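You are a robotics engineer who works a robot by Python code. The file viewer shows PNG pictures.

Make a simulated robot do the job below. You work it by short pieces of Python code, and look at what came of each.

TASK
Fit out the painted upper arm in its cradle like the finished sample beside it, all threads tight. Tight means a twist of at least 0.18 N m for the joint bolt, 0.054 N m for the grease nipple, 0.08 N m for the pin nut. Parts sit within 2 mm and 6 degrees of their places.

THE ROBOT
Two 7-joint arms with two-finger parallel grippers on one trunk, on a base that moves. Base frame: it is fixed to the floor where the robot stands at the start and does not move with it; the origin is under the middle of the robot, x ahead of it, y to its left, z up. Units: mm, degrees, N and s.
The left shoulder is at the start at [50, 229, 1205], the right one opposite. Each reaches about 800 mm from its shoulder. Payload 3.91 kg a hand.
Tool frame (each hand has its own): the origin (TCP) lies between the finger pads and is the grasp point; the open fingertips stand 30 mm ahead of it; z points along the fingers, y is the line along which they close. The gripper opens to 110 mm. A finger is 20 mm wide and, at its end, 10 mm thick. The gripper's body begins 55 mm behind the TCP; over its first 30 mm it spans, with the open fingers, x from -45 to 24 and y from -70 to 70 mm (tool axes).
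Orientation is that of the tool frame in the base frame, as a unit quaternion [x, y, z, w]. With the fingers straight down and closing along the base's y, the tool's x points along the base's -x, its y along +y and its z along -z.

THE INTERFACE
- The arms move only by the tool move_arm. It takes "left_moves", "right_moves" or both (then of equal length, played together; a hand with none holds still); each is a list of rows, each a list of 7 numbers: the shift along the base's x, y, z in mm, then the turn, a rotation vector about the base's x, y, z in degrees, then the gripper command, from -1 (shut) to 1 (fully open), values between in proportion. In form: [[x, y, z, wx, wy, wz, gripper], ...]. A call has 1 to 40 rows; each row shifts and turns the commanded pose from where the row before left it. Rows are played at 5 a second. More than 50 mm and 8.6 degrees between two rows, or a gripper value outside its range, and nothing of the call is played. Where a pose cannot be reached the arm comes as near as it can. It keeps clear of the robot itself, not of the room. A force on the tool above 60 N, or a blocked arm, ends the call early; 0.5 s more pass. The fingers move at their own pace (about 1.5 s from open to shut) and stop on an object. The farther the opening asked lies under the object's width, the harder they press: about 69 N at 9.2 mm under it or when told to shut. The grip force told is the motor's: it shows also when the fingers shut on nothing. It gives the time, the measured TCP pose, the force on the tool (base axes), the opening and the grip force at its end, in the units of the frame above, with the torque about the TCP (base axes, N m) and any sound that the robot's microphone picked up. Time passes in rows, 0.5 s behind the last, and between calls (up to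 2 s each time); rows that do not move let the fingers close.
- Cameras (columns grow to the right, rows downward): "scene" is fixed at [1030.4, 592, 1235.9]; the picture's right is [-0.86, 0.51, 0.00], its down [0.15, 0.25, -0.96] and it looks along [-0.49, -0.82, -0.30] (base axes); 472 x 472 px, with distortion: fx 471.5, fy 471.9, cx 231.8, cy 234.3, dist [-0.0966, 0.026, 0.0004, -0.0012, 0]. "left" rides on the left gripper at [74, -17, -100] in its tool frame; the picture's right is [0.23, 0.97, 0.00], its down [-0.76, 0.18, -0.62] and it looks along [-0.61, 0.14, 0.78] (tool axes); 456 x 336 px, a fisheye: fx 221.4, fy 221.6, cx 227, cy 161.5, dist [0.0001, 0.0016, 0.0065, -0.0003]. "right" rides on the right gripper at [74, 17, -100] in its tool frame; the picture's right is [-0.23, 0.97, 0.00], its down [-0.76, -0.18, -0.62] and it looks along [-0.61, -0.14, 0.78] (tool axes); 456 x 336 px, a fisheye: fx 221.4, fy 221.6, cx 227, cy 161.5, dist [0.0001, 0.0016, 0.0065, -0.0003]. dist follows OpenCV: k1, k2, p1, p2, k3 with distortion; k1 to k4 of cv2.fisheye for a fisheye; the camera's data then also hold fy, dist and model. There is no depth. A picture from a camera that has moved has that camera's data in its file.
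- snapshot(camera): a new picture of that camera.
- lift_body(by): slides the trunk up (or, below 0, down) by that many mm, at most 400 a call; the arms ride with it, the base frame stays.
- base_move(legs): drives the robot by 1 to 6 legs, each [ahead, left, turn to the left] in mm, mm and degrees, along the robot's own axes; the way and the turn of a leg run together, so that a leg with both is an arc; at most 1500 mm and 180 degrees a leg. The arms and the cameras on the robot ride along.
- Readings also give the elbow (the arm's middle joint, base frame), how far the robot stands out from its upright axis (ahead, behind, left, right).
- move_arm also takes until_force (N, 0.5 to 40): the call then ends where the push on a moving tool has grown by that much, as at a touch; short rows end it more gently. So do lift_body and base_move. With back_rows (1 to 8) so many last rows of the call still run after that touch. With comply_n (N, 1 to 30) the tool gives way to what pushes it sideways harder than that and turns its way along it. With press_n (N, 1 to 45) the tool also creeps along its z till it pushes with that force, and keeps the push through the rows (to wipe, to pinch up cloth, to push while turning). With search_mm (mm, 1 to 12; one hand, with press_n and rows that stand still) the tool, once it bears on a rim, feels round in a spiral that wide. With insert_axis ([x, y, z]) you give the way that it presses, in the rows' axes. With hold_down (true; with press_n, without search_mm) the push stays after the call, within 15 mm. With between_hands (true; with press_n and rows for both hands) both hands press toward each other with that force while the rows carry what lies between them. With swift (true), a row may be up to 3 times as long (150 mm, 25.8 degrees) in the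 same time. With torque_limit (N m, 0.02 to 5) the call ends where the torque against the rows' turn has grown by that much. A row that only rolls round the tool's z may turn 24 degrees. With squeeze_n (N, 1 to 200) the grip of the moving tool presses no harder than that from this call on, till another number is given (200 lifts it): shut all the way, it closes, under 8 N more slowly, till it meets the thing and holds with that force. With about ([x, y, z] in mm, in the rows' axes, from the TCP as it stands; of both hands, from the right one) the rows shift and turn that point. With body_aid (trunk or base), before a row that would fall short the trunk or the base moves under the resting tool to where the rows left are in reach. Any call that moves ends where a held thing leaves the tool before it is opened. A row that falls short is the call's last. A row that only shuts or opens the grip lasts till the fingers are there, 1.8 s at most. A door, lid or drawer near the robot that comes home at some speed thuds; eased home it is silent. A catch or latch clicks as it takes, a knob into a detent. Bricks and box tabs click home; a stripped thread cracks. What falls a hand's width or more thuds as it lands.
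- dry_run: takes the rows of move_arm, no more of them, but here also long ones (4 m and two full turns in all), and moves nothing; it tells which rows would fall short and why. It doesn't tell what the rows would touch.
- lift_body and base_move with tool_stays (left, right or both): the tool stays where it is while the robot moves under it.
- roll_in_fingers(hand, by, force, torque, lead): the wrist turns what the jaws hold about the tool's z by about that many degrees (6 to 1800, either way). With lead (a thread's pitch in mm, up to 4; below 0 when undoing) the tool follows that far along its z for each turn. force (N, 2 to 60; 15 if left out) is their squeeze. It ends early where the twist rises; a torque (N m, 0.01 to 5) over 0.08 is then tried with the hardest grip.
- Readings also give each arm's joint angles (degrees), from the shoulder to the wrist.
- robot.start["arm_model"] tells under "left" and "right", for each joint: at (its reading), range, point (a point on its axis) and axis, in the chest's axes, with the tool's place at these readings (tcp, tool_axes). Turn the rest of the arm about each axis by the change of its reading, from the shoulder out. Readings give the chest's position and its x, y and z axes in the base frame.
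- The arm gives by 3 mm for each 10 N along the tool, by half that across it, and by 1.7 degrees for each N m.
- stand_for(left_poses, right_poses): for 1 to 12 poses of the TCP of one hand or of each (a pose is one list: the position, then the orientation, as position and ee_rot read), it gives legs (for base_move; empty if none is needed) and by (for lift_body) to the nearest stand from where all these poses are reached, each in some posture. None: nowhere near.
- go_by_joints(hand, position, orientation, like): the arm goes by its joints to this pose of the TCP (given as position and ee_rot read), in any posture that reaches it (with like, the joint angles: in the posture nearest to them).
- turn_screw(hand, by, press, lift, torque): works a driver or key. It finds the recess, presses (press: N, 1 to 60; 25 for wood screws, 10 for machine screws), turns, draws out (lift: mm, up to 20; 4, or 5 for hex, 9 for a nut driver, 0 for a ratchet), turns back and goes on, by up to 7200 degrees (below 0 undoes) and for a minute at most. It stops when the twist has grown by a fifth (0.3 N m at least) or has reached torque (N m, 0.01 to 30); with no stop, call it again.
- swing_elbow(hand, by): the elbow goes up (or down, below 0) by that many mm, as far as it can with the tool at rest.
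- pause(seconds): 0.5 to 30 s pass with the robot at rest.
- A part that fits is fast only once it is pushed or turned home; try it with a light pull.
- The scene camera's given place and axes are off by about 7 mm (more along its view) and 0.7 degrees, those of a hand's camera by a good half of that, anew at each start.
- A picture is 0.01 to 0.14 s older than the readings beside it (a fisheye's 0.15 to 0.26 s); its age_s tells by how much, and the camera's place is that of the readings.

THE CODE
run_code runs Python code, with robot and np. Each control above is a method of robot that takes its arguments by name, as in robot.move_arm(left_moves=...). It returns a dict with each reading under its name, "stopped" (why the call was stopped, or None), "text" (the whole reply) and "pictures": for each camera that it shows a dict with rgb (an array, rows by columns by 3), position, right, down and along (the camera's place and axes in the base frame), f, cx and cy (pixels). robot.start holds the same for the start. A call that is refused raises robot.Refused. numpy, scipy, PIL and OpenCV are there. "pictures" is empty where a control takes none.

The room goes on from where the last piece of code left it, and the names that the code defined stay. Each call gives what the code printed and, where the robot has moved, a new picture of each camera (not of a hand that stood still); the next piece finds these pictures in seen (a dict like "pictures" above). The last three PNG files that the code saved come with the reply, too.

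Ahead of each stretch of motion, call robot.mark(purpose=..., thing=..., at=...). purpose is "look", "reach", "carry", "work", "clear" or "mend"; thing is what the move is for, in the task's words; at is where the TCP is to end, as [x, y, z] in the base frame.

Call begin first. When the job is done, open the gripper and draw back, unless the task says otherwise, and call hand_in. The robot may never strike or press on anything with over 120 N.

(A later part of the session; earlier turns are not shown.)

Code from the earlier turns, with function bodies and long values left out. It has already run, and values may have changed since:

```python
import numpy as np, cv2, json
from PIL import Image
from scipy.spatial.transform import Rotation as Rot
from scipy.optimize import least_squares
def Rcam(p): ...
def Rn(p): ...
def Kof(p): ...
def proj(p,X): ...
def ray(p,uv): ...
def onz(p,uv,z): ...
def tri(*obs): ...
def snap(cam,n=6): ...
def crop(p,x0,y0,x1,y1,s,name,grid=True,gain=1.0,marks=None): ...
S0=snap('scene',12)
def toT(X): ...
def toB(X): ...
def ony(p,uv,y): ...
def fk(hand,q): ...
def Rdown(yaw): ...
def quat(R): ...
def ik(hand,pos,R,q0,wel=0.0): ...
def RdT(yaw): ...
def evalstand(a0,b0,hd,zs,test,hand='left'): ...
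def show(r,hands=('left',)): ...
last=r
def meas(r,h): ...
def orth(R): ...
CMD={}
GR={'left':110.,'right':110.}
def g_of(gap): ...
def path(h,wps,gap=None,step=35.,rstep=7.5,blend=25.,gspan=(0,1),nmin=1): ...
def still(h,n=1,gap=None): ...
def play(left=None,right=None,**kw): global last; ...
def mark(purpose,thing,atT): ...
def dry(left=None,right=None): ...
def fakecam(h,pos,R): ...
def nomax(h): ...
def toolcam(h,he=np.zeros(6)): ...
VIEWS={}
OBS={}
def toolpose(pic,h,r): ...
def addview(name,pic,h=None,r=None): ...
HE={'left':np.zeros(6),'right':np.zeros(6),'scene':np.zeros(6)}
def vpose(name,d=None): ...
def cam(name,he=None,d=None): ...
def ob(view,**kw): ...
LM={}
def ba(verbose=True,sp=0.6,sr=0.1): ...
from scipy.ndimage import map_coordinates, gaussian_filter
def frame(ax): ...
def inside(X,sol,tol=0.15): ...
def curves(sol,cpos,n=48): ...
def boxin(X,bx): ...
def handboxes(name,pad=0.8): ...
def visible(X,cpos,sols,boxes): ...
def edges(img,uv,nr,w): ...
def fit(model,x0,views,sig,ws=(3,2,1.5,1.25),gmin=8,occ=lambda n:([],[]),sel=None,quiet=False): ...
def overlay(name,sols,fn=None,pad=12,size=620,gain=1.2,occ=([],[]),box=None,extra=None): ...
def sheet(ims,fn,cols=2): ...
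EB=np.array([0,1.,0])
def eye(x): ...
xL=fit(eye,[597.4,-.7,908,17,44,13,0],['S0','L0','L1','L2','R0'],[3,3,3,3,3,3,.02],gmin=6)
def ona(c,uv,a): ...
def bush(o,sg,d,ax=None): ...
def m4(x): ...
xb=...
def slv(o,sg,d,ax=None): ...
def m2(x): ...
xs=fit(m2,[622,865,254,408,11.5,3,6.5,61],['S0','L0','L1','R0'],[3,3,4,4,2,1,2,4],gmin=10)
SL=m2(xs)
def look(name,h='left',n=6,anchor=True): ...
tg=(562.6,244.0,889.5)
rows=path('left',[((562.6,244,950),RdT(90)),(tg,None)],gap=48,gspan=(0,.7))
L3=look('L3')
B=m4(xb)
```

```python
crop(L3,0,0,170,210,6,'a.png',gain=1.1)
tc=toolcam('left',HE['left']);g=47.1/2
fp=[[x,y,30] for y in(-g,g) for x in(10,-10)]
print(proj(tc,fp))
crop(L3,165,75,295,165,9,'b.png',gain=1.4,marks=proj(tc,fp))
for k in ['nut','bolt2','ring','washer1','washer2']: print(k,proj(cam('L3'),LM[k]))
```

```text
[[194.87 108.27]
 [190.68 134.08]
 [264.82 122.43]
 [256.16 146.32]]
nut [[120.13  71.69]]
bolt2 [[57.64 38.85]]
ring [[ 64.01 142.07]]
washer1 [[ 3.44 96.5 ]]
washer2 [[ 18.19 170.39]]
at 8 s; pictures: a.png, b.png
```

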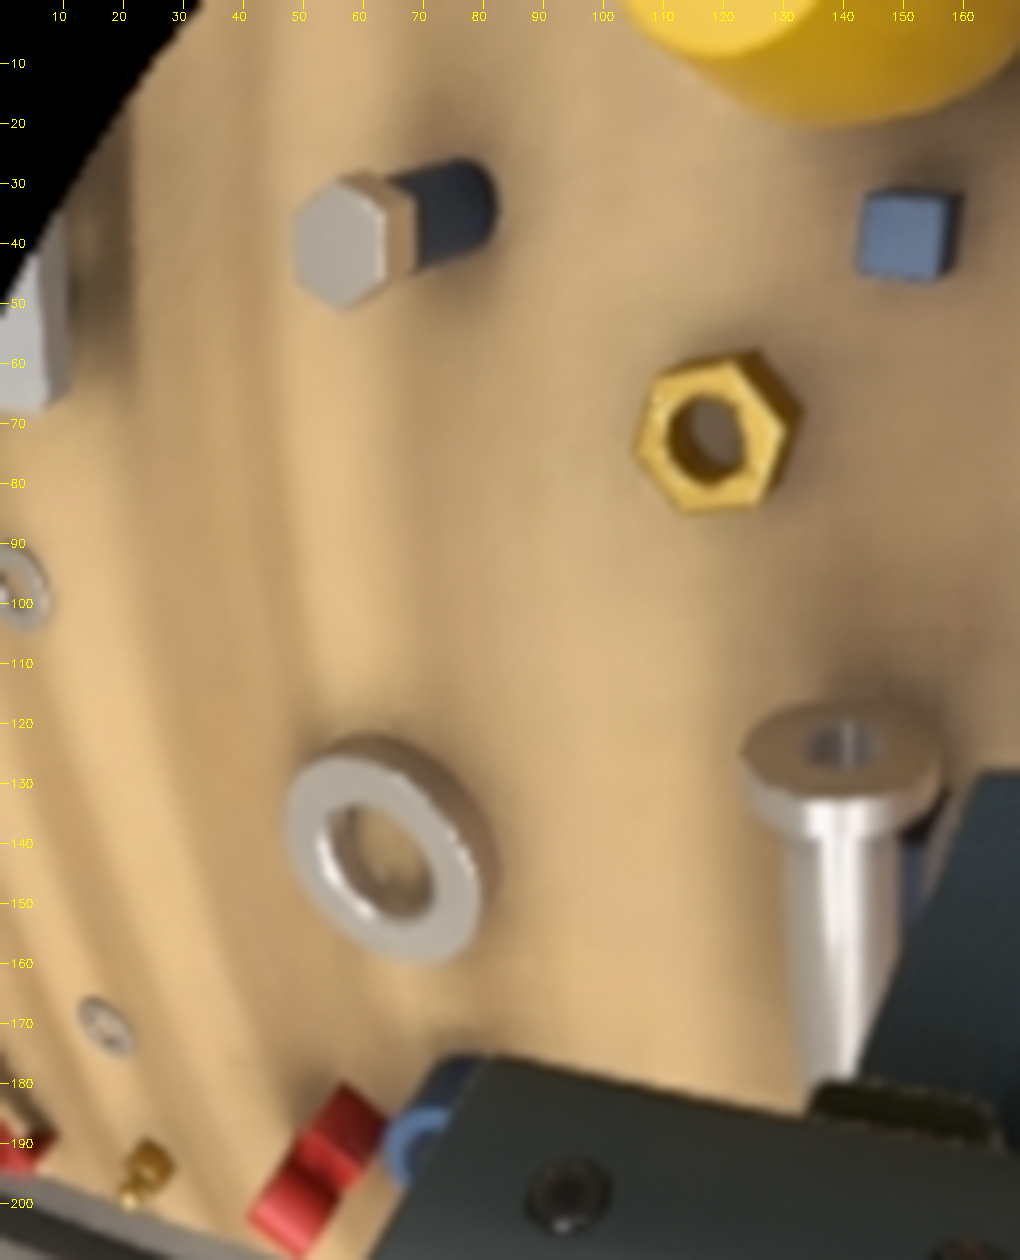

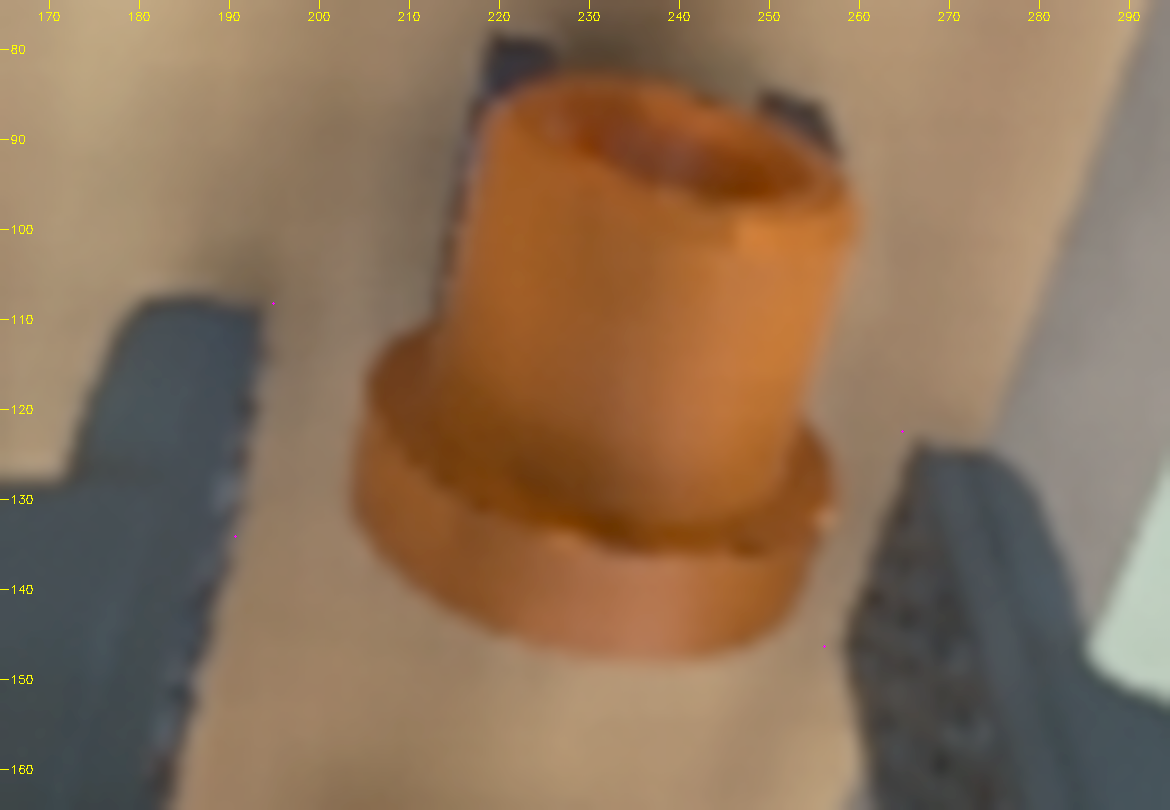

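```python
ob('L3',nut=(117.8,72.5),bolt2=(56.2,40.0),ring=(63.2,142.8),washer2=(17.0,170.3))
FO=[(1,-1,110.1,(147.6,101.2)),(-1,-1,110.1,(146.4,126.0)),(1,1,110.1,(306.3,132.3)),(-1,1,110.1,(296.0,153.7)),(1,-1,47.1,(193.7,108.6)),(1,1,47.1,(266.4,123.4)),(-1,1,47.1,(258.5,146.7))]
FP=np.zeros(3)
from scipy.sparse import lil_matrix
def ba(verbose=True,sp=0.6,sr=0.1):
    names=[k for k in OBS if len(OBS[k])>=2]; hv=[n for n in VIEWS if VIEWS[n]['h'] and any(n in OBS[k] for k in names)]
    for k in names:
        if k not in LM: LM[k]=tri(*[(cam(n),np.array(uv)) for n,uv in OBS[k].items()])[0]
    x0=np.r_[HE['scene'],HE['left'],HE['right'],FP,np.concatenate([VIEWS[n]['d'] for n in hv]),np.concatenate([LM[k] for k in names])]
    byv={n:[(i,OBS[k][n]) for i,k in enumerate(names) if n in OBS[k]] for n in VIEWS}
    byv={n:(np.array([i for i,_ in v]),np.array([u for _,u in v],float)) for n,v in byv.items() if v}
    o0=21+6*len(hv)
    def un(x):
        he={'scene':x[:6],'left':x[6:12],'right':x[12:18]}
        return he,dict(zip(hv,x[21:o0].reshape(-1,6))),x[o0:].reshape(-1,3)
    def f(x,out=False):
        he,ds,L=un(x);res=[];o={};fp=x[18:21]
        for n,(ii,uv) in byv.items():
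            e=proj(cam(n,he,ds.get(n)),L[ii])-uv;res.append(e.ravel()/0.35);o[n]=e
        e=proj(toolcam('left',he['left']),[[a*(10+fp[0]),b*(g/2+fp[1]),30+fp[2]] for a,b,g,_ in FO])-np.array([w[3] for w in FO]);res.append(e.ravel()/0.5);o['F']=e
        if out: return o
        res+=[he['scene']/[5,5,5,.5,.5,.5],he['left']/[2.5,2.5,2.5,.3,.3,.3],he['right']/[3,3,3,.3,.3,.3],fp/[.5,1,.6]]
        res+=[d/[sp,sp,sp,sr,sr,sr] for d in ds.values()]
        return np.concatenate(res)
    s=least_squares(f,x0,loss='soft_l1',f_scale=2.0,max_nfev=12)
    he,ds,L=un(s.x);HE.update({k:v.copy() for k,v in he.items()});FP[:]=s.x[18:21]
    for n in hv: VIEWS[n]['d']=ds[n].copy()
    for k,X in zip(names,L): LM[k]=X.copy()
    if verbose:
        C=np.linalg.inv(s.jac.T@s.jac);sd=np.sqrt(np.diag(C))
        for i,k in enumerate(('scene','left','right')): print(k,HE[k],'+-',sd[6*i:6*i+6])
        print('finger',FP)
        o=f(s.x,True)
        for n,e in o.items():
            big=[(names[byv[n][0][j]] if n in byv else j,e[j].round(1).tolist()) for j in range(len(e)) if np.hypot(*e[j])>0.9]
            print(n,'rms %.2f'%np.sqrt((e**2).mean()),VIEWS[n]['d'] if n in hv else '',big)
        if verbose>1:
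            for i,k in enumerate(names): print(k,LM[k].round(1),sd[o0+3*i:][:3].round(1))
ba(2)
def m1(x): return [bush(x[:3],-1,x[3:8],ax=np.array([x[8],-1,x[9]]))]
x2=fit(m1,[562.8,241,866.2,16.4,8,12.4,29.5,1,0,0],['L3','S0','L2','L1','L0'],[1,1,1,1,1,1,1,.5,.02,.02],gmin=6)
xL=fit(eye,[597.4,-.7,908,17,44,13.0,0],['S0','L0','L1','L2','R0'],[3,3,3,3,3,.01,.02],gmin=6)
print(vpose('L3')[0])
overlay('L3',m1(x2),'a.png',size=800)
```

```text
scene [ 0.62 -1.68 -4.11  0.37 -0.06  0.05] +- [2.46 2.26 2.54 0.14 0.19 0.13]
left [ 0.2  -0.55 -1.51 -0.23 -0.15  0.42] +- [0.59 0.32 0.88 0.09 0.12 0.1 ]
right [-7.48 -1.73  2.17 -0.02 -0.09 -0.05] +- [1.38 1.34 1.72 0.14 0.18 0.13]
finger [-0.17  1.34 -0.09]
S0 rms 0.16  []
R0 rms 0.24 [ 0.31  0.01 -0.04  0.01 -0.01  0.01] []
L0 rms 0.27 [ 0.14  0.13  0.24 -0.02 -0.09  0.04] []
L1 rms 0.16 [ 0.1  -0.21  0.2   0.06 -0.03 -0.05] []
R2 rms 0.03 [-0.06  0.04 -0.09  0.    0.01  0.  ] []
L2 rms 0.19 [ 0.05 -0.04 -0.1  -0.06 -0.02 -0.04] []
L3 rms 0.12 [-0.61  0.09 -0.16 -0.    0.02  0.02] []
F rms 0.31  []
board nr [529.   92.4 845.4] [0.6 0.7 1.4]
board nl [528.6 421.4 846.4] [1.  1.2 1.5]
ring [704.  285.9 853.8] [0.8 0.9 1.3]
nut [643.9 217.5 853.1] [0.6 0.7 1.3]
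washer1 [784.4 249.2 847.7] [0.9 1.  1.4]
bump top [625.2 163.7 898.2] [0.6 0.8 1.3]
bolt1 [682.1 132.6 870.1] [0.7 0.8 1.3]
bolt2 [682.1 192.4 870.1] [0.7 0.7 1.3]
jhole [752.  190.1 866. ] [0.8 1.  1.4]
nipL [597.7  -1.4 929.3] [0.5 0.6 1.3]
nipR [ 598.3 -252.1  928. ] [0.8 0.9 1.8]
bumphole [ 743.  -126.8  927.7] [0.9 0.7 1.5]
jointhole [ 816.6 -126.7  914.1] [1.1 0.8 1.6]
boltL [816.6 -91.8 914.8] [1.  0.8 1.5]
boltR [ 817.1 -161.5  914.2] [1.2 0.8 1.6]
cradle nl [608.1   6.4 844.4] [0.9 0.9 1.6]
cradle fl [780.7   7.8 846.9] [0.9 0.9 1.5]
S nipR [ 817.5 -611.4  946.7] [2.1 3.2 2.5]
S nipL [ 816.8 -360.1  947.2] [1.6 1.8 2. ]
S bump [ 962.2 -484.9  972.1] [2.  1.2 2. ]
S clipR [ 892.  -534.3  935.8] [2.1 2.7 2.4]
S clipL [ 892.1 -434.9  935.6] [1.9 2.2 2.2]
board fl [895.1 420.  846.6] [1.3 1.7 1.6]
washer2 [807.4 350.4 847.1] [1.  1.2 1.4]
jhole2 [821.2 182.9 866.2] [0.9 1.  1.4]
board fr [895.7  92.2 847. ] [1.2 1.1 1.5]
fit [563.25 240.39 868.09  16.55   8.37  12.43  29.23   1.24   0.02   0.03] n {'L3': 197, 'S0': 140, 'L2': 120, 'L1': 190, 'L0': 215} med px 0.22
fit [597.97  -1.77 910.65  16.92  43.83  13.    -0.  ] n {'S0': 90, 'L0': 129, 'L1': 107, 'L2': 118, 'R0': 136} med px 0.21
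[563.67 243.36 887.94]
at 8 s; pictures: a.png
```

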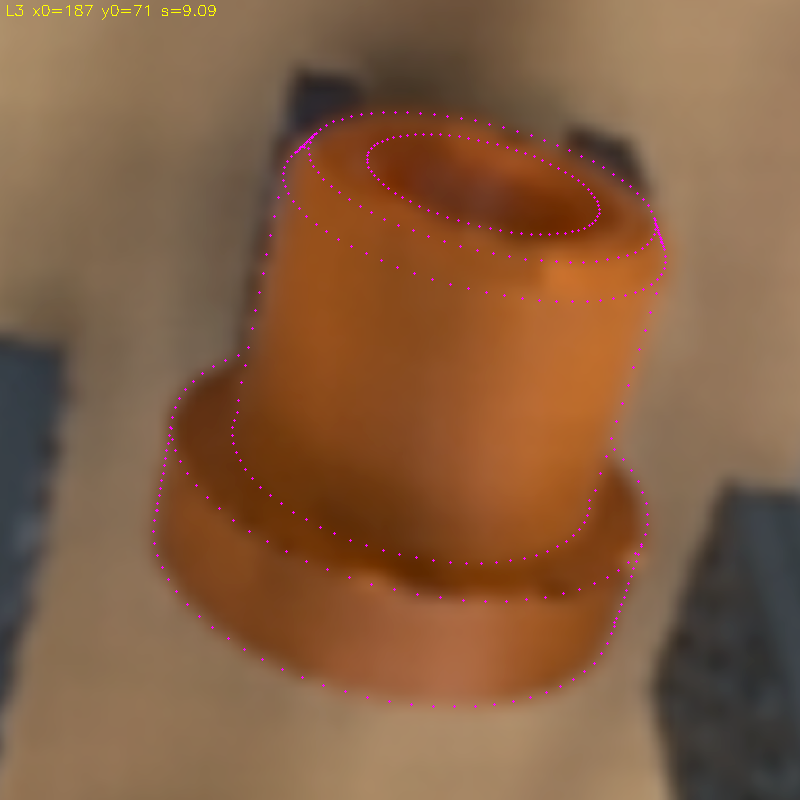

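```python
r=play(still('left',1,gap=0))
CMD['left'][0]=vpose('L3')[0]
tg=(598,57.5,930.5)
mark('carry','bushing',tg)
r=play(path('left',[((563.5,243.4,945),None),((598,85,934),None),(tg,None)],step=30,blend=18))
L4=look('L4');S4=snap('scene',8);addview('S4',S4)
def held(view,rel,Rrel=None):
    P_,R=vpose(view);return P_+R@rel
relB=vpose('L3')[1].T@(x2[:3]-vpose('L3')[0]);print(relB)
BD=[16.5,8.3,12.45,29.2,1.2]
hb=bush(held('L4',relB),-1,BD)
sheet([overlay('L4',[hb]+eye(xL)),overlay('S4',[hb]+eye(xL))],'a.png')
```

```text
t 9.1 stopped: None
  left T [565.2 243.8 887.9] yaw 89.9 z [ 0.  0. -1.] F [-0.5  0.5  0.5] M [0.015, 0.017, -0.01] gap 32.6 grip 69.0 q [88.7, 98.3, -113.7, 113.2, -100.2, 67.2, -63.8]
  > left joints allow a turn about the tool's z of: [100.0, -230.0]
  cmd [564.28 243.27 888.09] meas-cmd [[0.9, 0.6, -0.2], [-0.9, -1.4, 0.2]] drot [ 0.    0.   -0.13]
t 11.7 stopped: None
  left T [595.7  57.  930.6] yaw 89.9 z [ 0.  0. -1.] F [ 0.9  0.2 -0.3] M [-0.004, 0.009, -0.03] gap 32.6 grip 68.5 q [89.4, 72.0, -107.3, 123.4, -100.1, 75.4, -27.9]
  > left joints allow a turn about the tool's z of: [140.0, -200.0]
  cmd [598.   57.5 930.5] meas-cmd [[-2.3, -0.5, 0.1], [-2.6, 0.2, -0.7]] drot [ 0.    0.   -0.13]
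L4 pose [596.01  57.5  930.38] vs cmd [-1.99 -0.   -0.12] [ 0.01  0.07 -0.09]
[ 2.97  0.38 19.84]
at 12 s; pictures: scene, left, a.png
```

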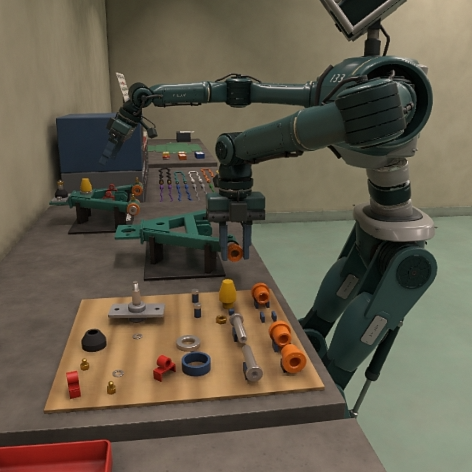

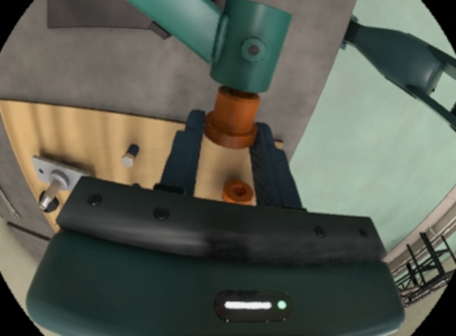

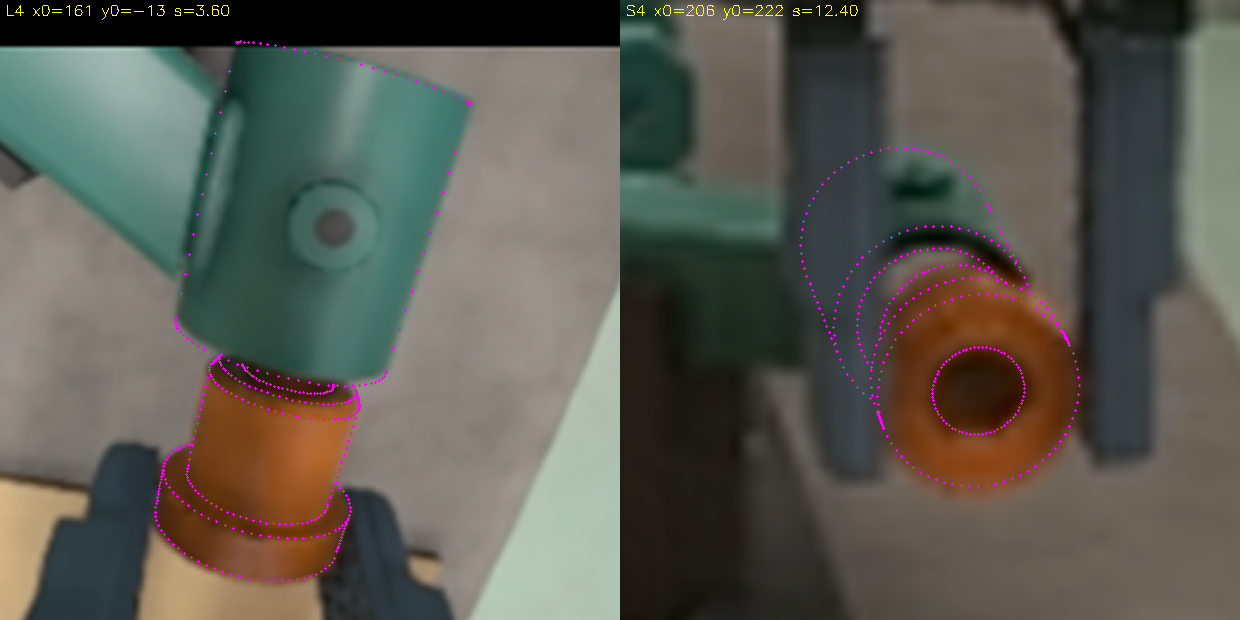

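```python
def blob(name,uv,r,dark=True,it=3):
    """centre of a roughly round blob near uv, by edge fit of an ellipse"""
    im=VIEWS[name]['pic']['rgb'].astype(float);c=np.array(uv,float);th=np.linspace(0,2*np.pi,40,endpoint=False);nr=np.c_[np.cos(th),np.sin(th)];rr=np.full(40,float(r))
    for i in range(it):
        d,g=edges(im,c+nr*rr[:,None],nr,max(1.25,min(r*.5,3)) if i==0 else 1.25);ok=g>3
        A=np.c_[np.ones(40),nr,np.cos(2*th),np.sin(2*th)];w=ok*1.
        for k in range(4):
            s=np.linalg.lstsq(A*w[:,None],(rr+d)*w,rcond=None)[0];e=A@s-(rr+d);w=ok/np.sqrt(1+(e/.25)**2)
        c=c+s[1:3];rr=s[0]+A[:,3:]@s[3:]
    return c.round(2),round(s[0],2),round(float(np.median(np.abs(e[ok]))),2)
u=blob('L4',(253,50),5);print(u,blob('L4',(253,50),12.5),blob('L2',(237.1,53.9),2.7))
ob('L4',nipL=tuple(u[0]))
crop(L4,0,85,300,215,4,'a.png')
for k in ['bolt1','jhole','jhole2','board fr','board nr','cradle fl']: print(k,proj(cam('L4'),LM[k]))
def m1(x): return [bush(x[:3],-1,BD,ax=np.array([x[3],-1,x[4]]))]
for vs in (['L4'],['L4','S4']):
    xh=fit(m1,list(held('L4',relB))+[0,0],vs,[1,1,1,.02,.02],gmin=6,occ=lambda n:(eye(xL),[]))
fit(eye,xL,['L4'],[1,1,1,.01,.01,.01,.02],gmin=6,occ=lambda n:([hb],[]));
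fit(eye,xL,['L4','S0'],[1,1,1,.01,.01,.01,.02],gmin=6,occ=lambda n:([hb] if n=='L4' else [],[]));
```

```text
(array([253.32,  49.83]), np.float64(5.45), 0.05) (array([252.79,  49.53]), np.float64(11.65), 0.12) (array([237.13,  54.21]), np.float64(2.45), 0.03)
bolt1 [[127.3  162.31]]
jhole [[ 82.52 185.64]]
jhole2 [[ 40.74 171.54]]
board fr [[-3.94 99.67]]
board nr [[282.79 142.63]]
cradle fl [[47.92 28.82]]
fit [596.01  54.6  911.72   0.    -0.02] n {'L4': 161} med px 0.18
fit [595.78  55.01 910.81   0.    -0.01] n {'L4': 157, 'S4': 122} med px 0.23
fit [597.73  -2.42 910.28  16.92  43.83  13.     0.01] n {'L4': 51} med px 0.12
fit [597.7   -2.38 910.16  16.92  43.83  13.     0.01] n {'L4': 52, 'S0': 88} med px 0.14
at 12 s; pictures: a.png
```

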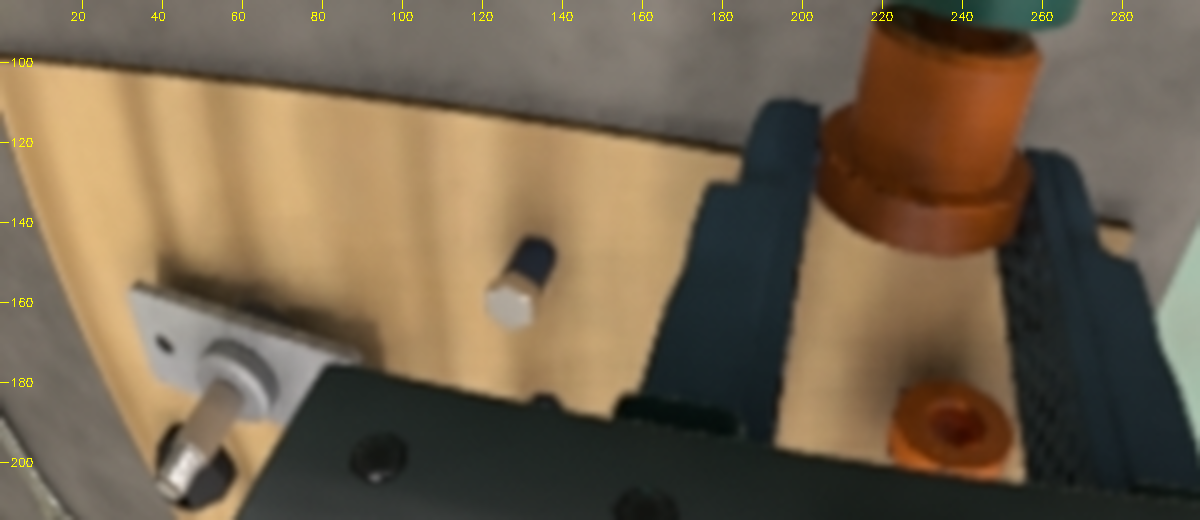

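```python
ob('L4',bolt1=(127.3,161.7),jhole2=(40.7,170.8),board_nr=(282.3,141.0));ob('L2',nipL=(237.13,54.21))
def rel(h,ds,gap=None):
    return [[float(x) for x in toB(d[:3])]+([float(x) for x in toB(d[3:6])] if len(d)>3 else [0,0,0])+[g_of(GR[h] if gap is None else gap)] for d in ds]
mark('work','bushing',(597.8,30.4,930.1))
r=play(rel('left',[(1.8,-2,-.3),(0,-2,0)]+[(0,-3,0)]*8),until_force=10)
```

```text
t 14.1 stopped: None
  left T [598.5  29.9 930.9] yaw 90.0 z [-0.    0.01 -1.  ] F [-0.8  5.4 -3.9] M [0.104, 0.01, -0.03] gap 32.6 grip 69.1 q [88.8, 66.6, -106.3, 122.9, -100.0, 76.2, -23.1]
  > left joints allow a turn about the tool's z of: [150.0, -190.0]
  cmd [597.81  29.5  930.08] meas-cmd [[0.6, 0.4, 0.8], [0.5, 0.9, 0.5]] drot [0.38 0.16 0.03]
at 14 s; pictures: scene, left
```

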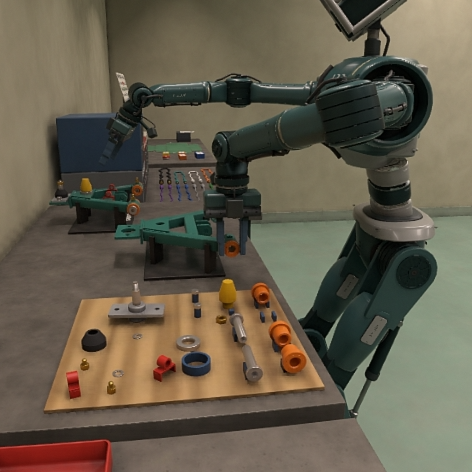

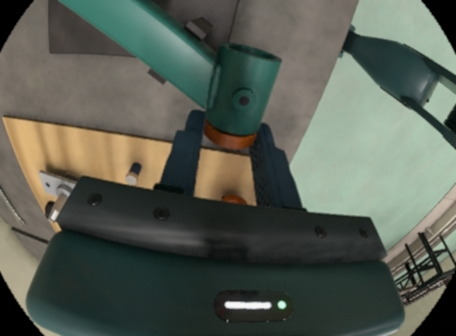

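```python
L5=look('L5',anchor=False)
hb=bush(held('L5',relB),-1,BD)
u=blob('L5',(244.5,100),4.5);print(u);ob('L5',nipL=tuple(u[0]))
xe=fit(eye,xL,['L5'],[1,1,1,.01,.01,.01,.02],gmin=6,occ=lambda n:([hb],[]))
xh=fit(m1,list(held('L5',relB))+[0,0],['L5'],[1,1,.5,.01,.01],gmin=6,occ=lambda n:(eye(xe),[]))
print('gap',xh[1]-BD[1]-(xe[1]+xe[4]/2))
overlay('L5',m1(xh)+eye(xe),'a.png',size=900)
```

```text
L5 pose [598.53  30.95 930.27] vs cmd [0.72 1.45 0.19] [ 0.37  0.22 -0.02]
(array([243.76, 100.45]), np.float64(4.75), 0.05)
fit [599.36  -3.87 913.53  16.92  43.83  13.     0.01] n {'L5': 109} med px 0.21
fit [598.25  28.16 911.21   0.01  -0.  ] n {'L5': 33} med px 0.12
gap 1.809844982928528
at 14 s; pictures: a.png
```

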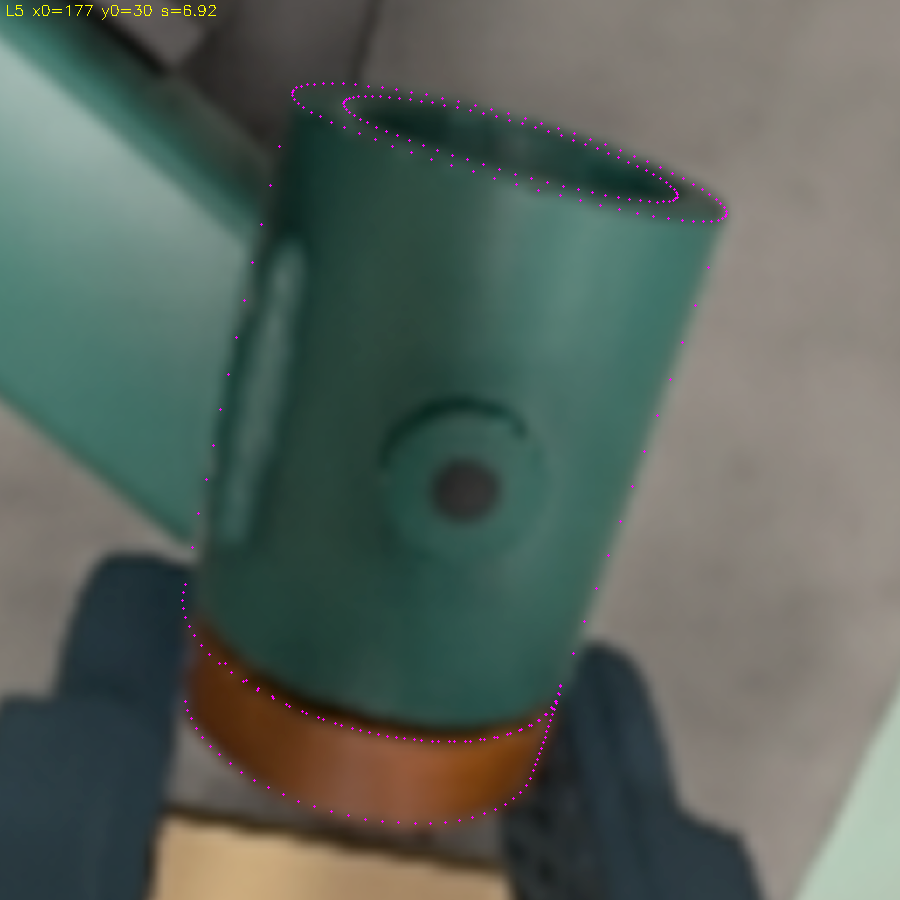

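```python
S5=snap('scene',10);addview('S5',S5)
def shift(A,B,box):
    x0,y0,x1,y1=box;a=cv2.cvtColor(A['rgb'],cv2.COLOR_RGB2GRAY).astype(np.float32);b=cv2.cvtColor(B['rgb'],cv2.COLOR_RGB2GRAY).astype(np.float32)
    ys,xs_=np.mgrid[y0:y1,x0:x1];t=a[y0:y1,x0:x1].ravel()
    f=lambda d:map_coordinates(b,[ys.ravel()+d[1],xs_.ravel()+d[0]],order=1)*d[2]+d[3]-t
    return least_squares(f,[.1,.1,1,0],loss='soft_l1',f_scale=3,diff_step=None).x[:2].round(2)
AB={'tip':(112,222,140,241),'bump':(152,216,170,228),'legL':(165,232,200,252),'window':(166,214,190,234),'cradle':(140,268,200,283),'post':(148,245,165,266)}
for k,b in AB.items(): print(k,shift(S0,S4,b),shift(S0,S5,b))
crop(S5,105,195,260,290,8,'a.png',gain=1.3)
crop(S4,105,195,260,290,8,'b.png',gain=1.3)
crop(L5,0,0,300,200,4,'c.png',gain=1.2)
for k in ['bolt1','jhole2','board fr','board nr','cradle fl','nipL']: print(k,proj(cam('L5'),LM[k]))
```

```text
tip [0.01 0.01] [0.01 0.  ]
bump [ 0.09 -0.02] [-0.13 -0.04]
legL [0.11 0.03] [0.02 0.02]
window [0.07 0.05] [0.01 0.08]
cradle [ 0.05 -0.  ] [ 0.02 -0.01]
post [0.03 0.01] [0.03 0.03]
bolt1 [[131.12 180.73]]
jhole2 [[ 47.59 185.26]]
board fr [[  1.64 116.85]]
board nr [[276.11 161.89]]
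cradle fl [[50.42 54.17]]
nipL [[243.67 103.24]]
at 14 s; pictures: a.png, b.png, c.png
```

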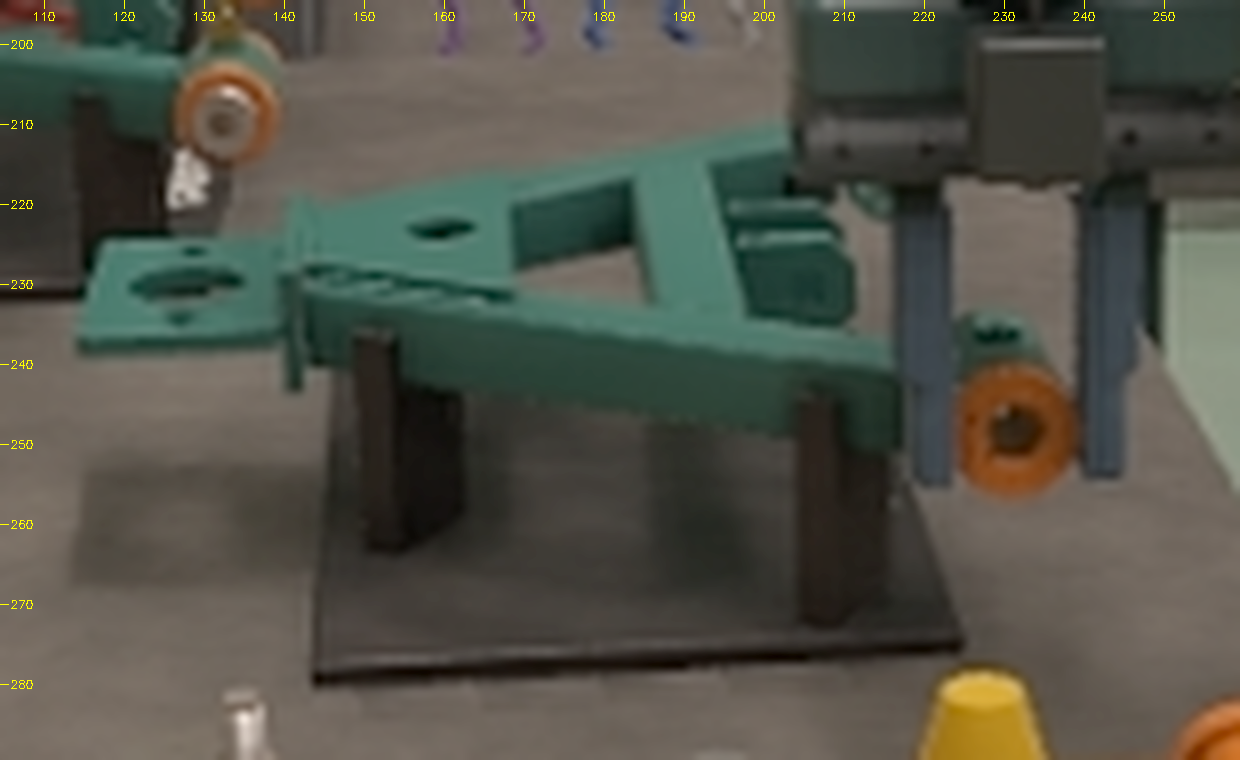

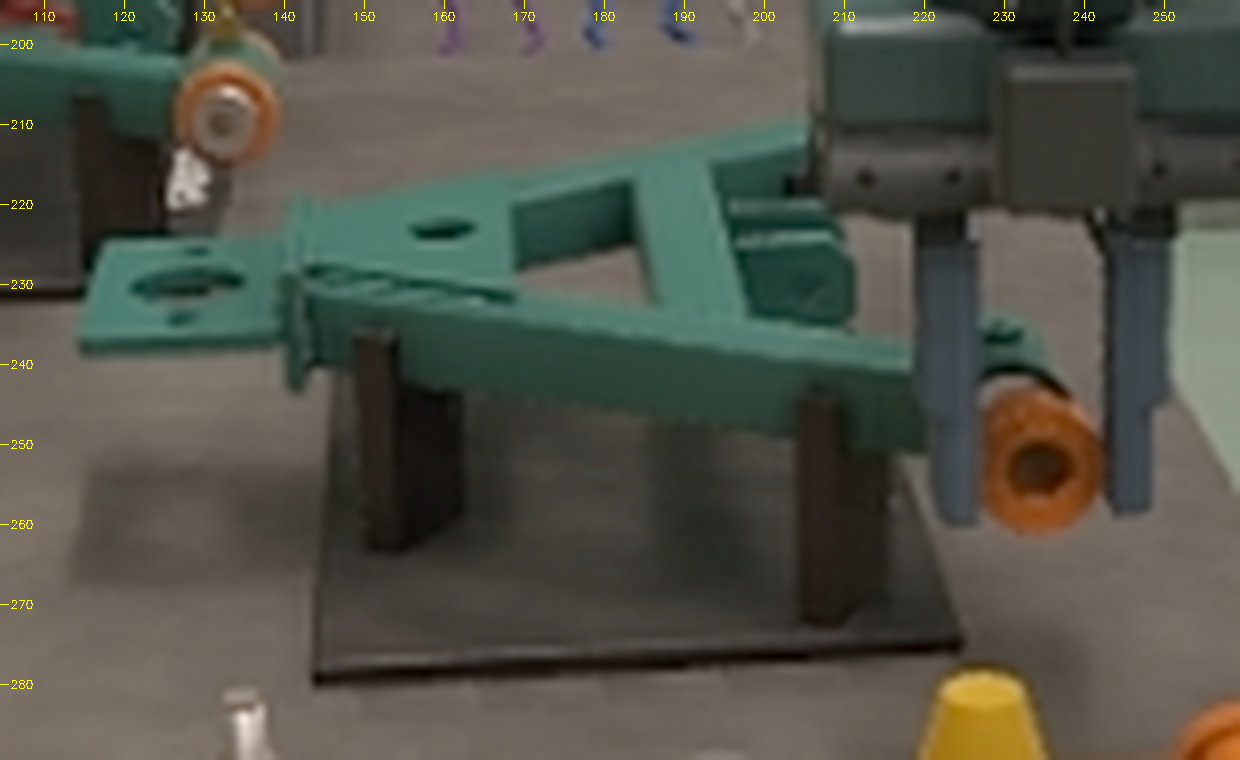

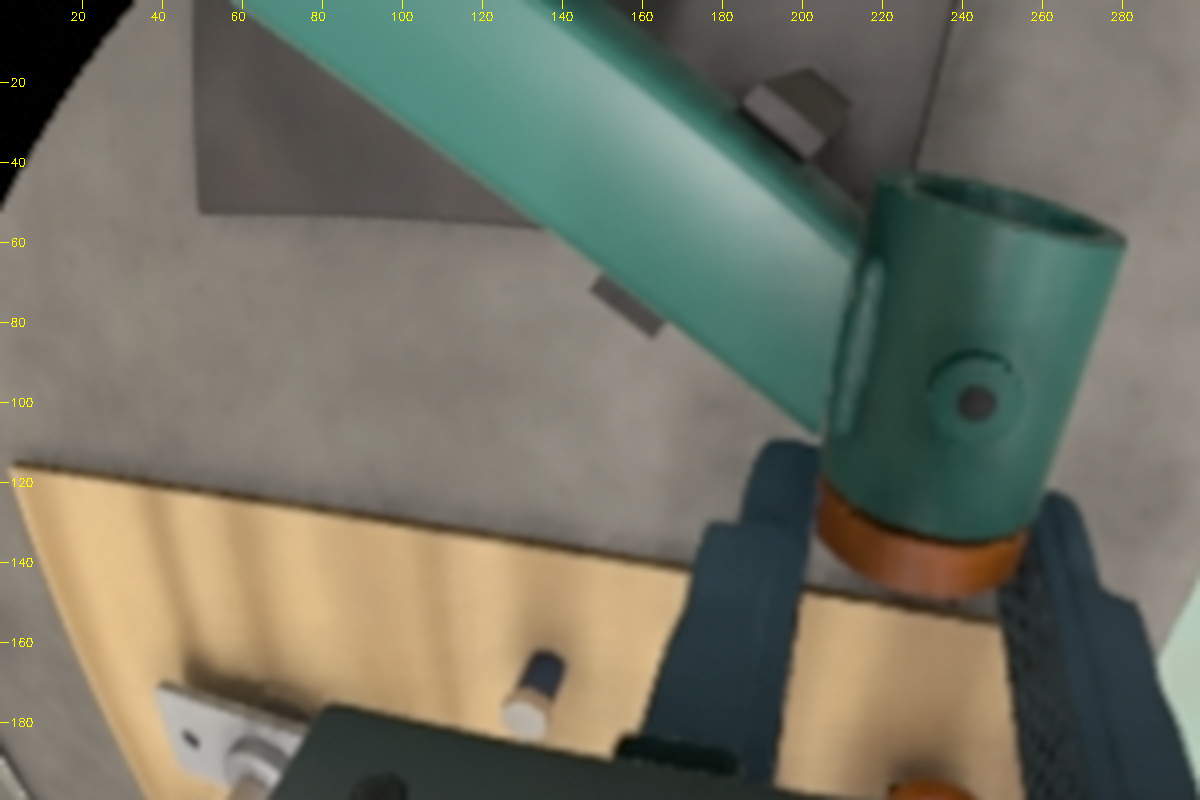

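```python
ob('L5',bolt1=(130.9,179.0),jhole2=(47.4,184.3),board_fr=(1.7,115.2),cradle_fl=(49.3,52.7))
r=play(rel('left',[(0,-1.5,-.8)]+[(0,-1.5,0)]*6),until_force=22)
L6=look('L6',anchor=False)
crop(L6,180,30,300,160,7,'a.png',gain=1.3)
```

```text
t 16.2 stopped: stopped in row 7 (left hand): the force on the tool changed by as much as was asked; the commanded pose now lies on the row's line, as far along as the tool got
  left T [598.1  29.2 930.8] yaw 90.0 z [-0.    0.02 -1.  ] F [-3.7  4.9 -0.1] M [0.203, -0.047, -0.03] gap 32.6 grip 68.7 q [88.5, 65.9, -106.1, 122.8, -100.4, 77.0, -22.3]
  > left joints allow a turn about the tool's z of: [150.0, -190.0]
  > heard: snap
  > stopped in row 7 (left hand): the force on the tool changed by as much as was asked; the commanded pose now lies on the row's line, as far along as the tool got
  cmd [597.81  19.   929.28] meas-cmd [[0.3, 10.3, 1.5], [1.1, 10.9, 1.9]] drot [1.21 0.15 0.03]
  re-anchored [598.49  29.58 931.  ]
L6 pose [598.96  29.58 931.18] vs cmd [0.48 0.01 0.19] [ 1.21  0.24 -0.01]
at 16 s; pictures: scene, a.png
```

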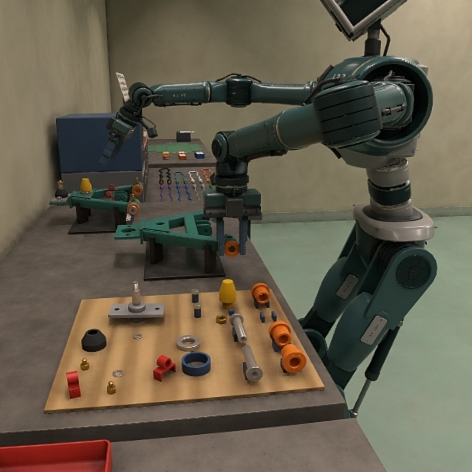

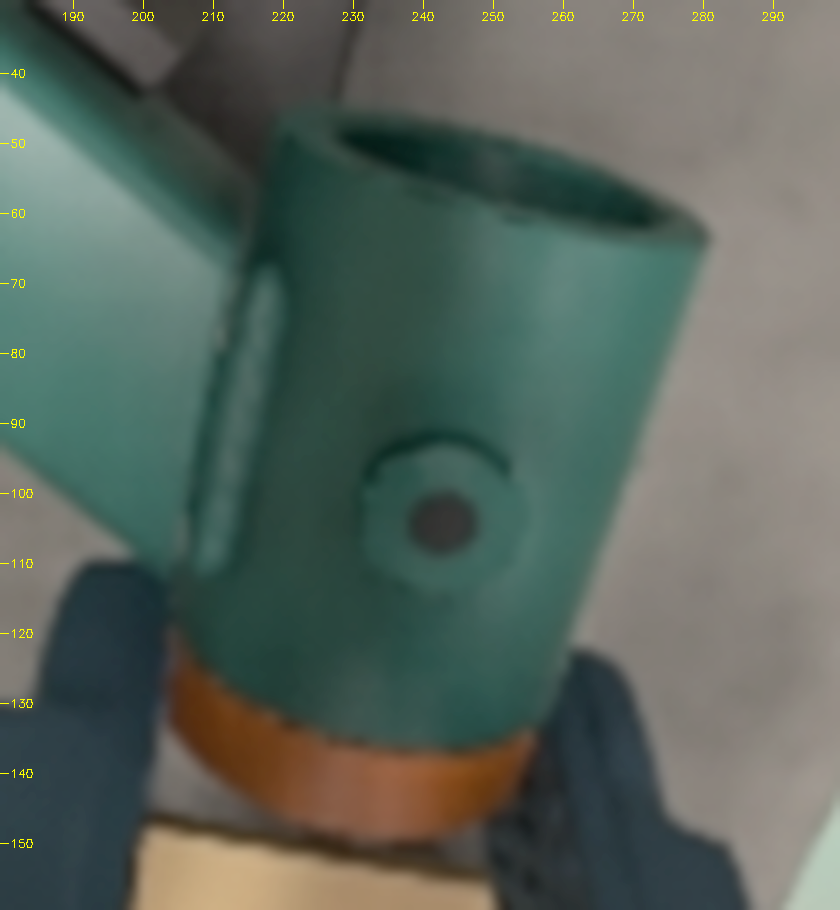

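```python
mark('work','bushing',(598,32,931))
r=play(rel('left',[(0,1.5,0)]*3),until_force=12)
ba(1)
xL=fit(eye,xL,['S0','L0','L1','L2','R0','L4','L5'],[3,3,3,3,3,.01,.02],gmin=6,occ=lambda n:([bush(held(n,relB),-1,BD)] if n in('L4','L5') else [],[]))
def onb(c,uv,b):
    r=ray(c,uv)[0];o=c['position'];return o+r*(b-o[1])/r[1]
for z in (908,912,916):
    print(z,[onz(cam('L5'),uv,z).round(1).tolist() for uv in [(185.3,25.0),(189.8,20.7),(205.3,34.5),(200.5,39.3)]],[onz(cam('L5'),uv,z).round(1).tolist() for uv in [(147,71.5),(162.7,83.7)]])
    print(proj(cam('S5'),[onz(cam('L5'),uv,z) for uv in [(147,71.5),(162.7,83.7)]]))
```

```text
t 17.1 stopped: None
  left T [598.1  29.6 930.7] yaw 90.0 z [-0.    0.01 -1.  ] F [-0.5 -1.4 -1.4] M [0.157, 0.118, 0.0] gap 32.6 grip 68.9 q [88.4, 66.7, -106.0, 123.0, -100.4, 76.2, -22.9]
  > left joints allow a turn about the tool's z of: [150.0, -190.0]
  cmd [598.49  34.08 931.  ] meas-cmd [[-0.4, -4.5, -0.3], [1.0, -4.8, -0.7]] drot [0.38 0.16 0.03]
scene [ 0.85 -1.08 -4.86  0.34 -0.11  0.04] +- [2.39 2.15 2.53 0.14 0.18 0.12]
left [ 0.24 -0.56 -1.29 -0.24 -0.2   0.44] +- [0.55 0.31 0.85 0.08 0.11 0.1 ]
right [-7.46 -1.98  2.31 -0.01 -0.1  -0.06] +- [1.36 1.34 1.71 0.14 0.18 0.13]
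finger [-0.18  1.3  -0.09]
S0 rms 0.19  []
R0 rms 0.23 [ 0.25 -0.02 -0.07  0.01 -0.01  0.01] []
L0 rms 0.27 [ 0.01  0.09  0.22 -0.04 -0.08  0.05] []
L1 rms 0.18 [ 0.06 -0.43  0.18  0.04 -0.03 -0.04] []
R2 rms 0.01 [-0.02  0.03 -0.03  0.    0.    0.  ] []
L2 rms 0.15 [ 0.22 -0.62 -0.37 -0.1  -0.04 -0.06] []
L3 rms 0.12 [-0.48 -0.11 -0.26 -0.01  0.03  0.01] []
L4 rms 0.16 [0.15 0.29 0.14 0.01 0.03 0.01] []
L5 rms 0.16 [-0.23  0.87  0.25  0.05  0.    0.  ] []
F rms 0.32  []
fit [598.08  -2.17 909.95  17.03  43.87  13.     0.  ] n {'S0': 91, 'L0': 129, 'L1': 104, 'L2': 115, 'R0': 137, 'L4': 49, 'L5': 102} med px 0.23
908 [[635.3, -30.9, 908.0], [633.3, -33.6, 908.0], [623.8, -27.4, 908.0], [625.8, -24.3, 908.0]] [[653.8, -0.9, 908.0], [643.4, 5.4, 908.0]]
[[203.27 246.43]
 [208.45 247.17]]
912 [[634.7, -31.3, 912.0], [632.8, -33.9, 912.0], [623.5, -27.9, 912.0], [625.5, -24.9, 912.0]] [[652.5, -2.3, 912.0], [642.6, 3.8, 912.0]]
[[203.75 244.39]
 [208.76 245.1 ]]
916 [[634.1, -31.7, 916.0], [632.2, -34.2, 916.0], [623.3, -28.4, 916.0], [625.2, -25.5, 916.0]] [[651.3, -3.7, 916.0], [641.7, 2.3, 916.0]]
[[204.23 242.36]
 [209.08 243.03]]
at 17 s; pictures: scene
```

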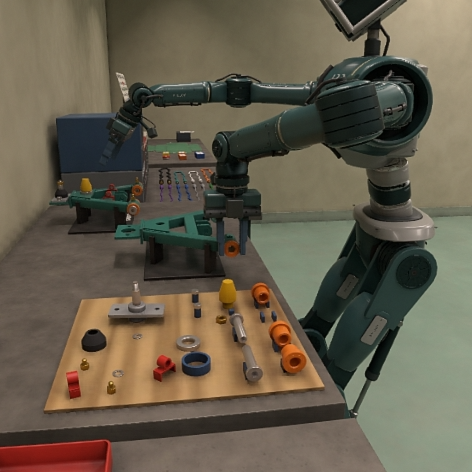

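```python
r=play(rel('left',[(0,1.5,0)]*2),until_force=12)
def m3(x): return [bush((x[0]+x[5+i],x[2+i],x[1]),s,BD) for i,s in enumerate((1,1,-1))]
xb=fit(m3,[563.2,867.6,148.5,298.3,390.6,0,0,0],['S0','L0','L1','L2','L3'],[2,2,2,2,2,.5,.5,.5],gmin=10,occ=lambda n:([bush(x2[:3],-1,BD)],[]))
if toT(r['left_wrist_force'])[1]<-3:
    CMD['left'][0]=np.array([598.5,32.5,930.7])
    tg=(xb[0],xb[2]-3.2,xb[1]+23.5)
    mark('clear','bushing',(598,50,965))
    r=play(still('left',1,gap=46))
    mark('reach','bushing',tg)
    r=play(path('left',[((598,42,962),None),((tg[0],tg[1],940),None),(tg,None)],blend=20))
    L7=look('L7')
    def m1(x): return [bush(x[:3],1,BD,ax=np.array([x[3],1,x[4]]))]
    xh=fit(m1,[xb[0],xb[2],xb[1],0,0],['L7'],[1,1,.7,.01,.01],gmin=6)
    overlay('L7',m1(xh),'a.png',size=700,pad=25)
```

```text
t 17.8 stopped: None
  left T [599.3  29.6 930.1] yaw 89.9 z [-0.  0. -1.] F [ 0.5 -9.  -1.5] M [0.088, 0.155, 0.02] gap 32.6 grip 68.6 q [88.3, 67.2, -105.9, 123.0, -100.3, 75.8, -23.6]
  > left joints allow a turn about the tool's z of: [150.0, -190.0]
  cmd [598.49  37.08 931.  ] meas-cmd [[0.8, -7.4, -0.9], [0.0, -6.1, -0.0]] drot [ 0.16  0.03 -0.13]
fit [563.57 867.8  148.94 298.88 390.73  -0.12   0.02   0.12] n {'S0': 626, 'L0': 575, 'L1': 506, 'L2': 208, 'L3': 91} med px 0.25
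t 19.2 stopped: None
  left T [599.4  29.6 930.2] yaw 89.9 z [-0.  0. -1.] F [-0.9 -0.5  0.1] M [-0.009, -0.004, 0.02] gap 45.5 grip 0.0 q [88.2, 66.9, -105.8, 122.9, -100.2, 75.9, -23.6]
  > left joints allow a turn about the tool's z of: [150.0, -190.0]
  cmd [598.5  32.5 930.7] meas-cmd [[0.9, -2.9, -0.5], [0.0, -2.4, -1.0]] drot [ 0.13  0.19 -0.13]
t 21.1 stopped: None
  left T [564.4 147.  890.9] yaw 89.9 z [-0.  0. -1.] F [-1.5  0.4  0. ] M [0.006, -0.041, 0.0] gap 45.5 grip 0.0 q [82.1, 88.0, -108.3, 123.1, -105.2, 68.5, -42.8]
  > left joints allow a turn about the tool's z of: [130.0, -210.0]
  cmd [563.57 145.74 891.3 ] meas-cmd [[0.8, 1.3, -0.4], [0.3, 1.0, -0.2]] drot [ 0.13  0.19 -0.13]
L7 pose [564.46 147.36 890.87] vs cmd [ 0.9   1.62 -0.44] [ 0.03  0.12 -0.18]
fit [563.56 147.57 867.96  -0.     0.  ] n {'L7': 182} med px 0.16
at 21 s; pictures: scene, left, a.png
```

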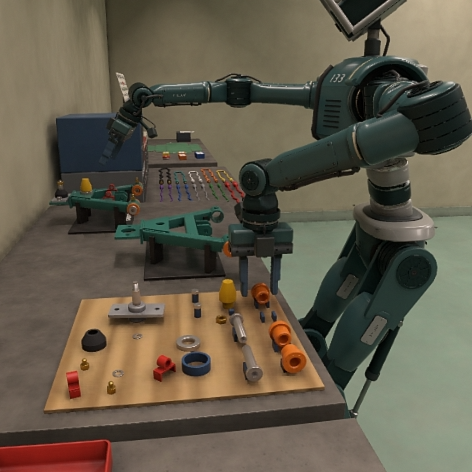

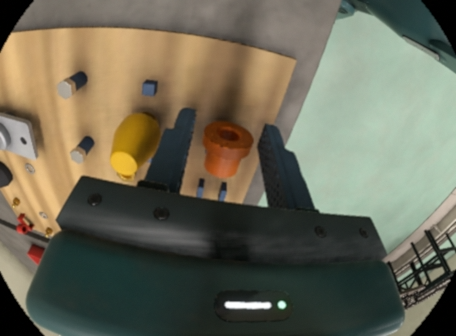

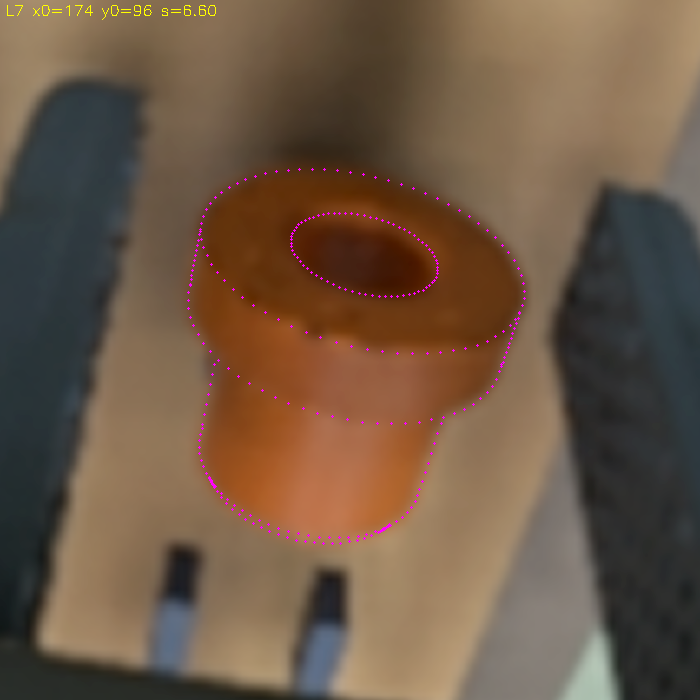

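```python
P7=vpose('L7')[0]
d=np.array([xh[0]-P7[0],xh[1]-3.2-P7[1],0]);print(d)
r=play(rel('left',[d])+still('left',1,gap=0))
dz=P7[2]-xh[2]
Rt=Rot.from_euler('y',-25,degrees=True).as_matrix()@RdT(90)
relB=np.array([-3.2,0,dz])
def tcp_for(o,R,rel_): return np.array(o)-R@rel_
tg=tcp_for((598.1,-58.5,909.95),Rt,relB);print(tg)
Rh=Rot.from_euler('y',-12,degrees=True).as_matrix()@RdT(90)
rows=path('left',[((563.6,144,925),None),((578,70,982),Rh),((586,-55,982),Rt),(tg,None)],step=30,blend=18)
t=dry(rows)
if 'every row' in t:
    mark('carry','bushing',tg)
    r=play(rows)
    L8=look('L8');S8=snap('scene',8);addview('S8',S8)
    b2=bush((598.1,-2.17+21.95+8.3,909.95),-1,BD)
    xh=fit(m1,list(held('L8',relB))+[0,0],['L8'],[1,1,.5,.015,.015],gmin=6,occ=lambda n:(eye(xL),[]))
    xe=fit(eye,xL,['L8'],[1,1,.5,.01,.01,.01,.01],gmin=6,occ=lambda n:(m1(xh)+[b2],[]))
    print('held pred',held('L8',relB))
    sheet([overlay('L8',m1(xh)+eye(xe)),overlay('S8',m1(xh)+eye(xL))],'a.png')
```

```text
[-0.9  -2.98  0.  ]
t 22.1 stopped: None
  left T [564.3 143.9 891. ] yaw 89.9 z [-0.  0. -1.] F [ 0.1 -0.3  0. ] M [-0.016, -0.039, -0.03] gap 32.7 grip 68.8 q [81.9, 87.9, -108.2, 123.5, -105.4, 68.5, -42.3]
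  > left joints allow a turn about the tool's z of: [130.0, -210.0]
  cmd [563.56 144.37 890.87] meas-cmd [[0.7, -0.5, 0.1], [-0.9, 0.0, 0.2]] drot [ 0.16  0.03 -0.13]
[588.42 -61.7  930.71]
12 rows; every row is in reach
t 24.9 stopped: None
  left T [587.1 -61.1 930.5] yaw 89.9 z [ 0.42 -0.   -0.91] F [-0.7 -0.1 -0.8] M [-0.004, 0.009, -0.02] gap 32.7 grip 68.9 q [83.1, 51.1, -107.7, 136.5, -135.1, 81.8, 12.0]
  > left joints allow a turn about the tool's z of: [210.0, -200.0]
  cmd [588.42 -61.7  930.71] meas-cmd [[-1.3, 0.6, -0.2], [-1.8, -0.7, -0.8]] drot [-0.07  0.02 -0.11]
L8 pose [586.5  -61.63 930.31] vs cmd [-1.91  0.07 -0.4 ] [-0.13  0.03 -0.17]
fit [595.69 -61.3  914.67  -0.12   0.16] n {'L8': 84} med px 0.27
fit [598.91  -1.93 906.89  17.03  43.87  13.     0.  ] n {'L8': 20} med px 0.14
held pred [596.18 -58.5  909.53]
at 25 s; pictures: scene, left, a.png
```

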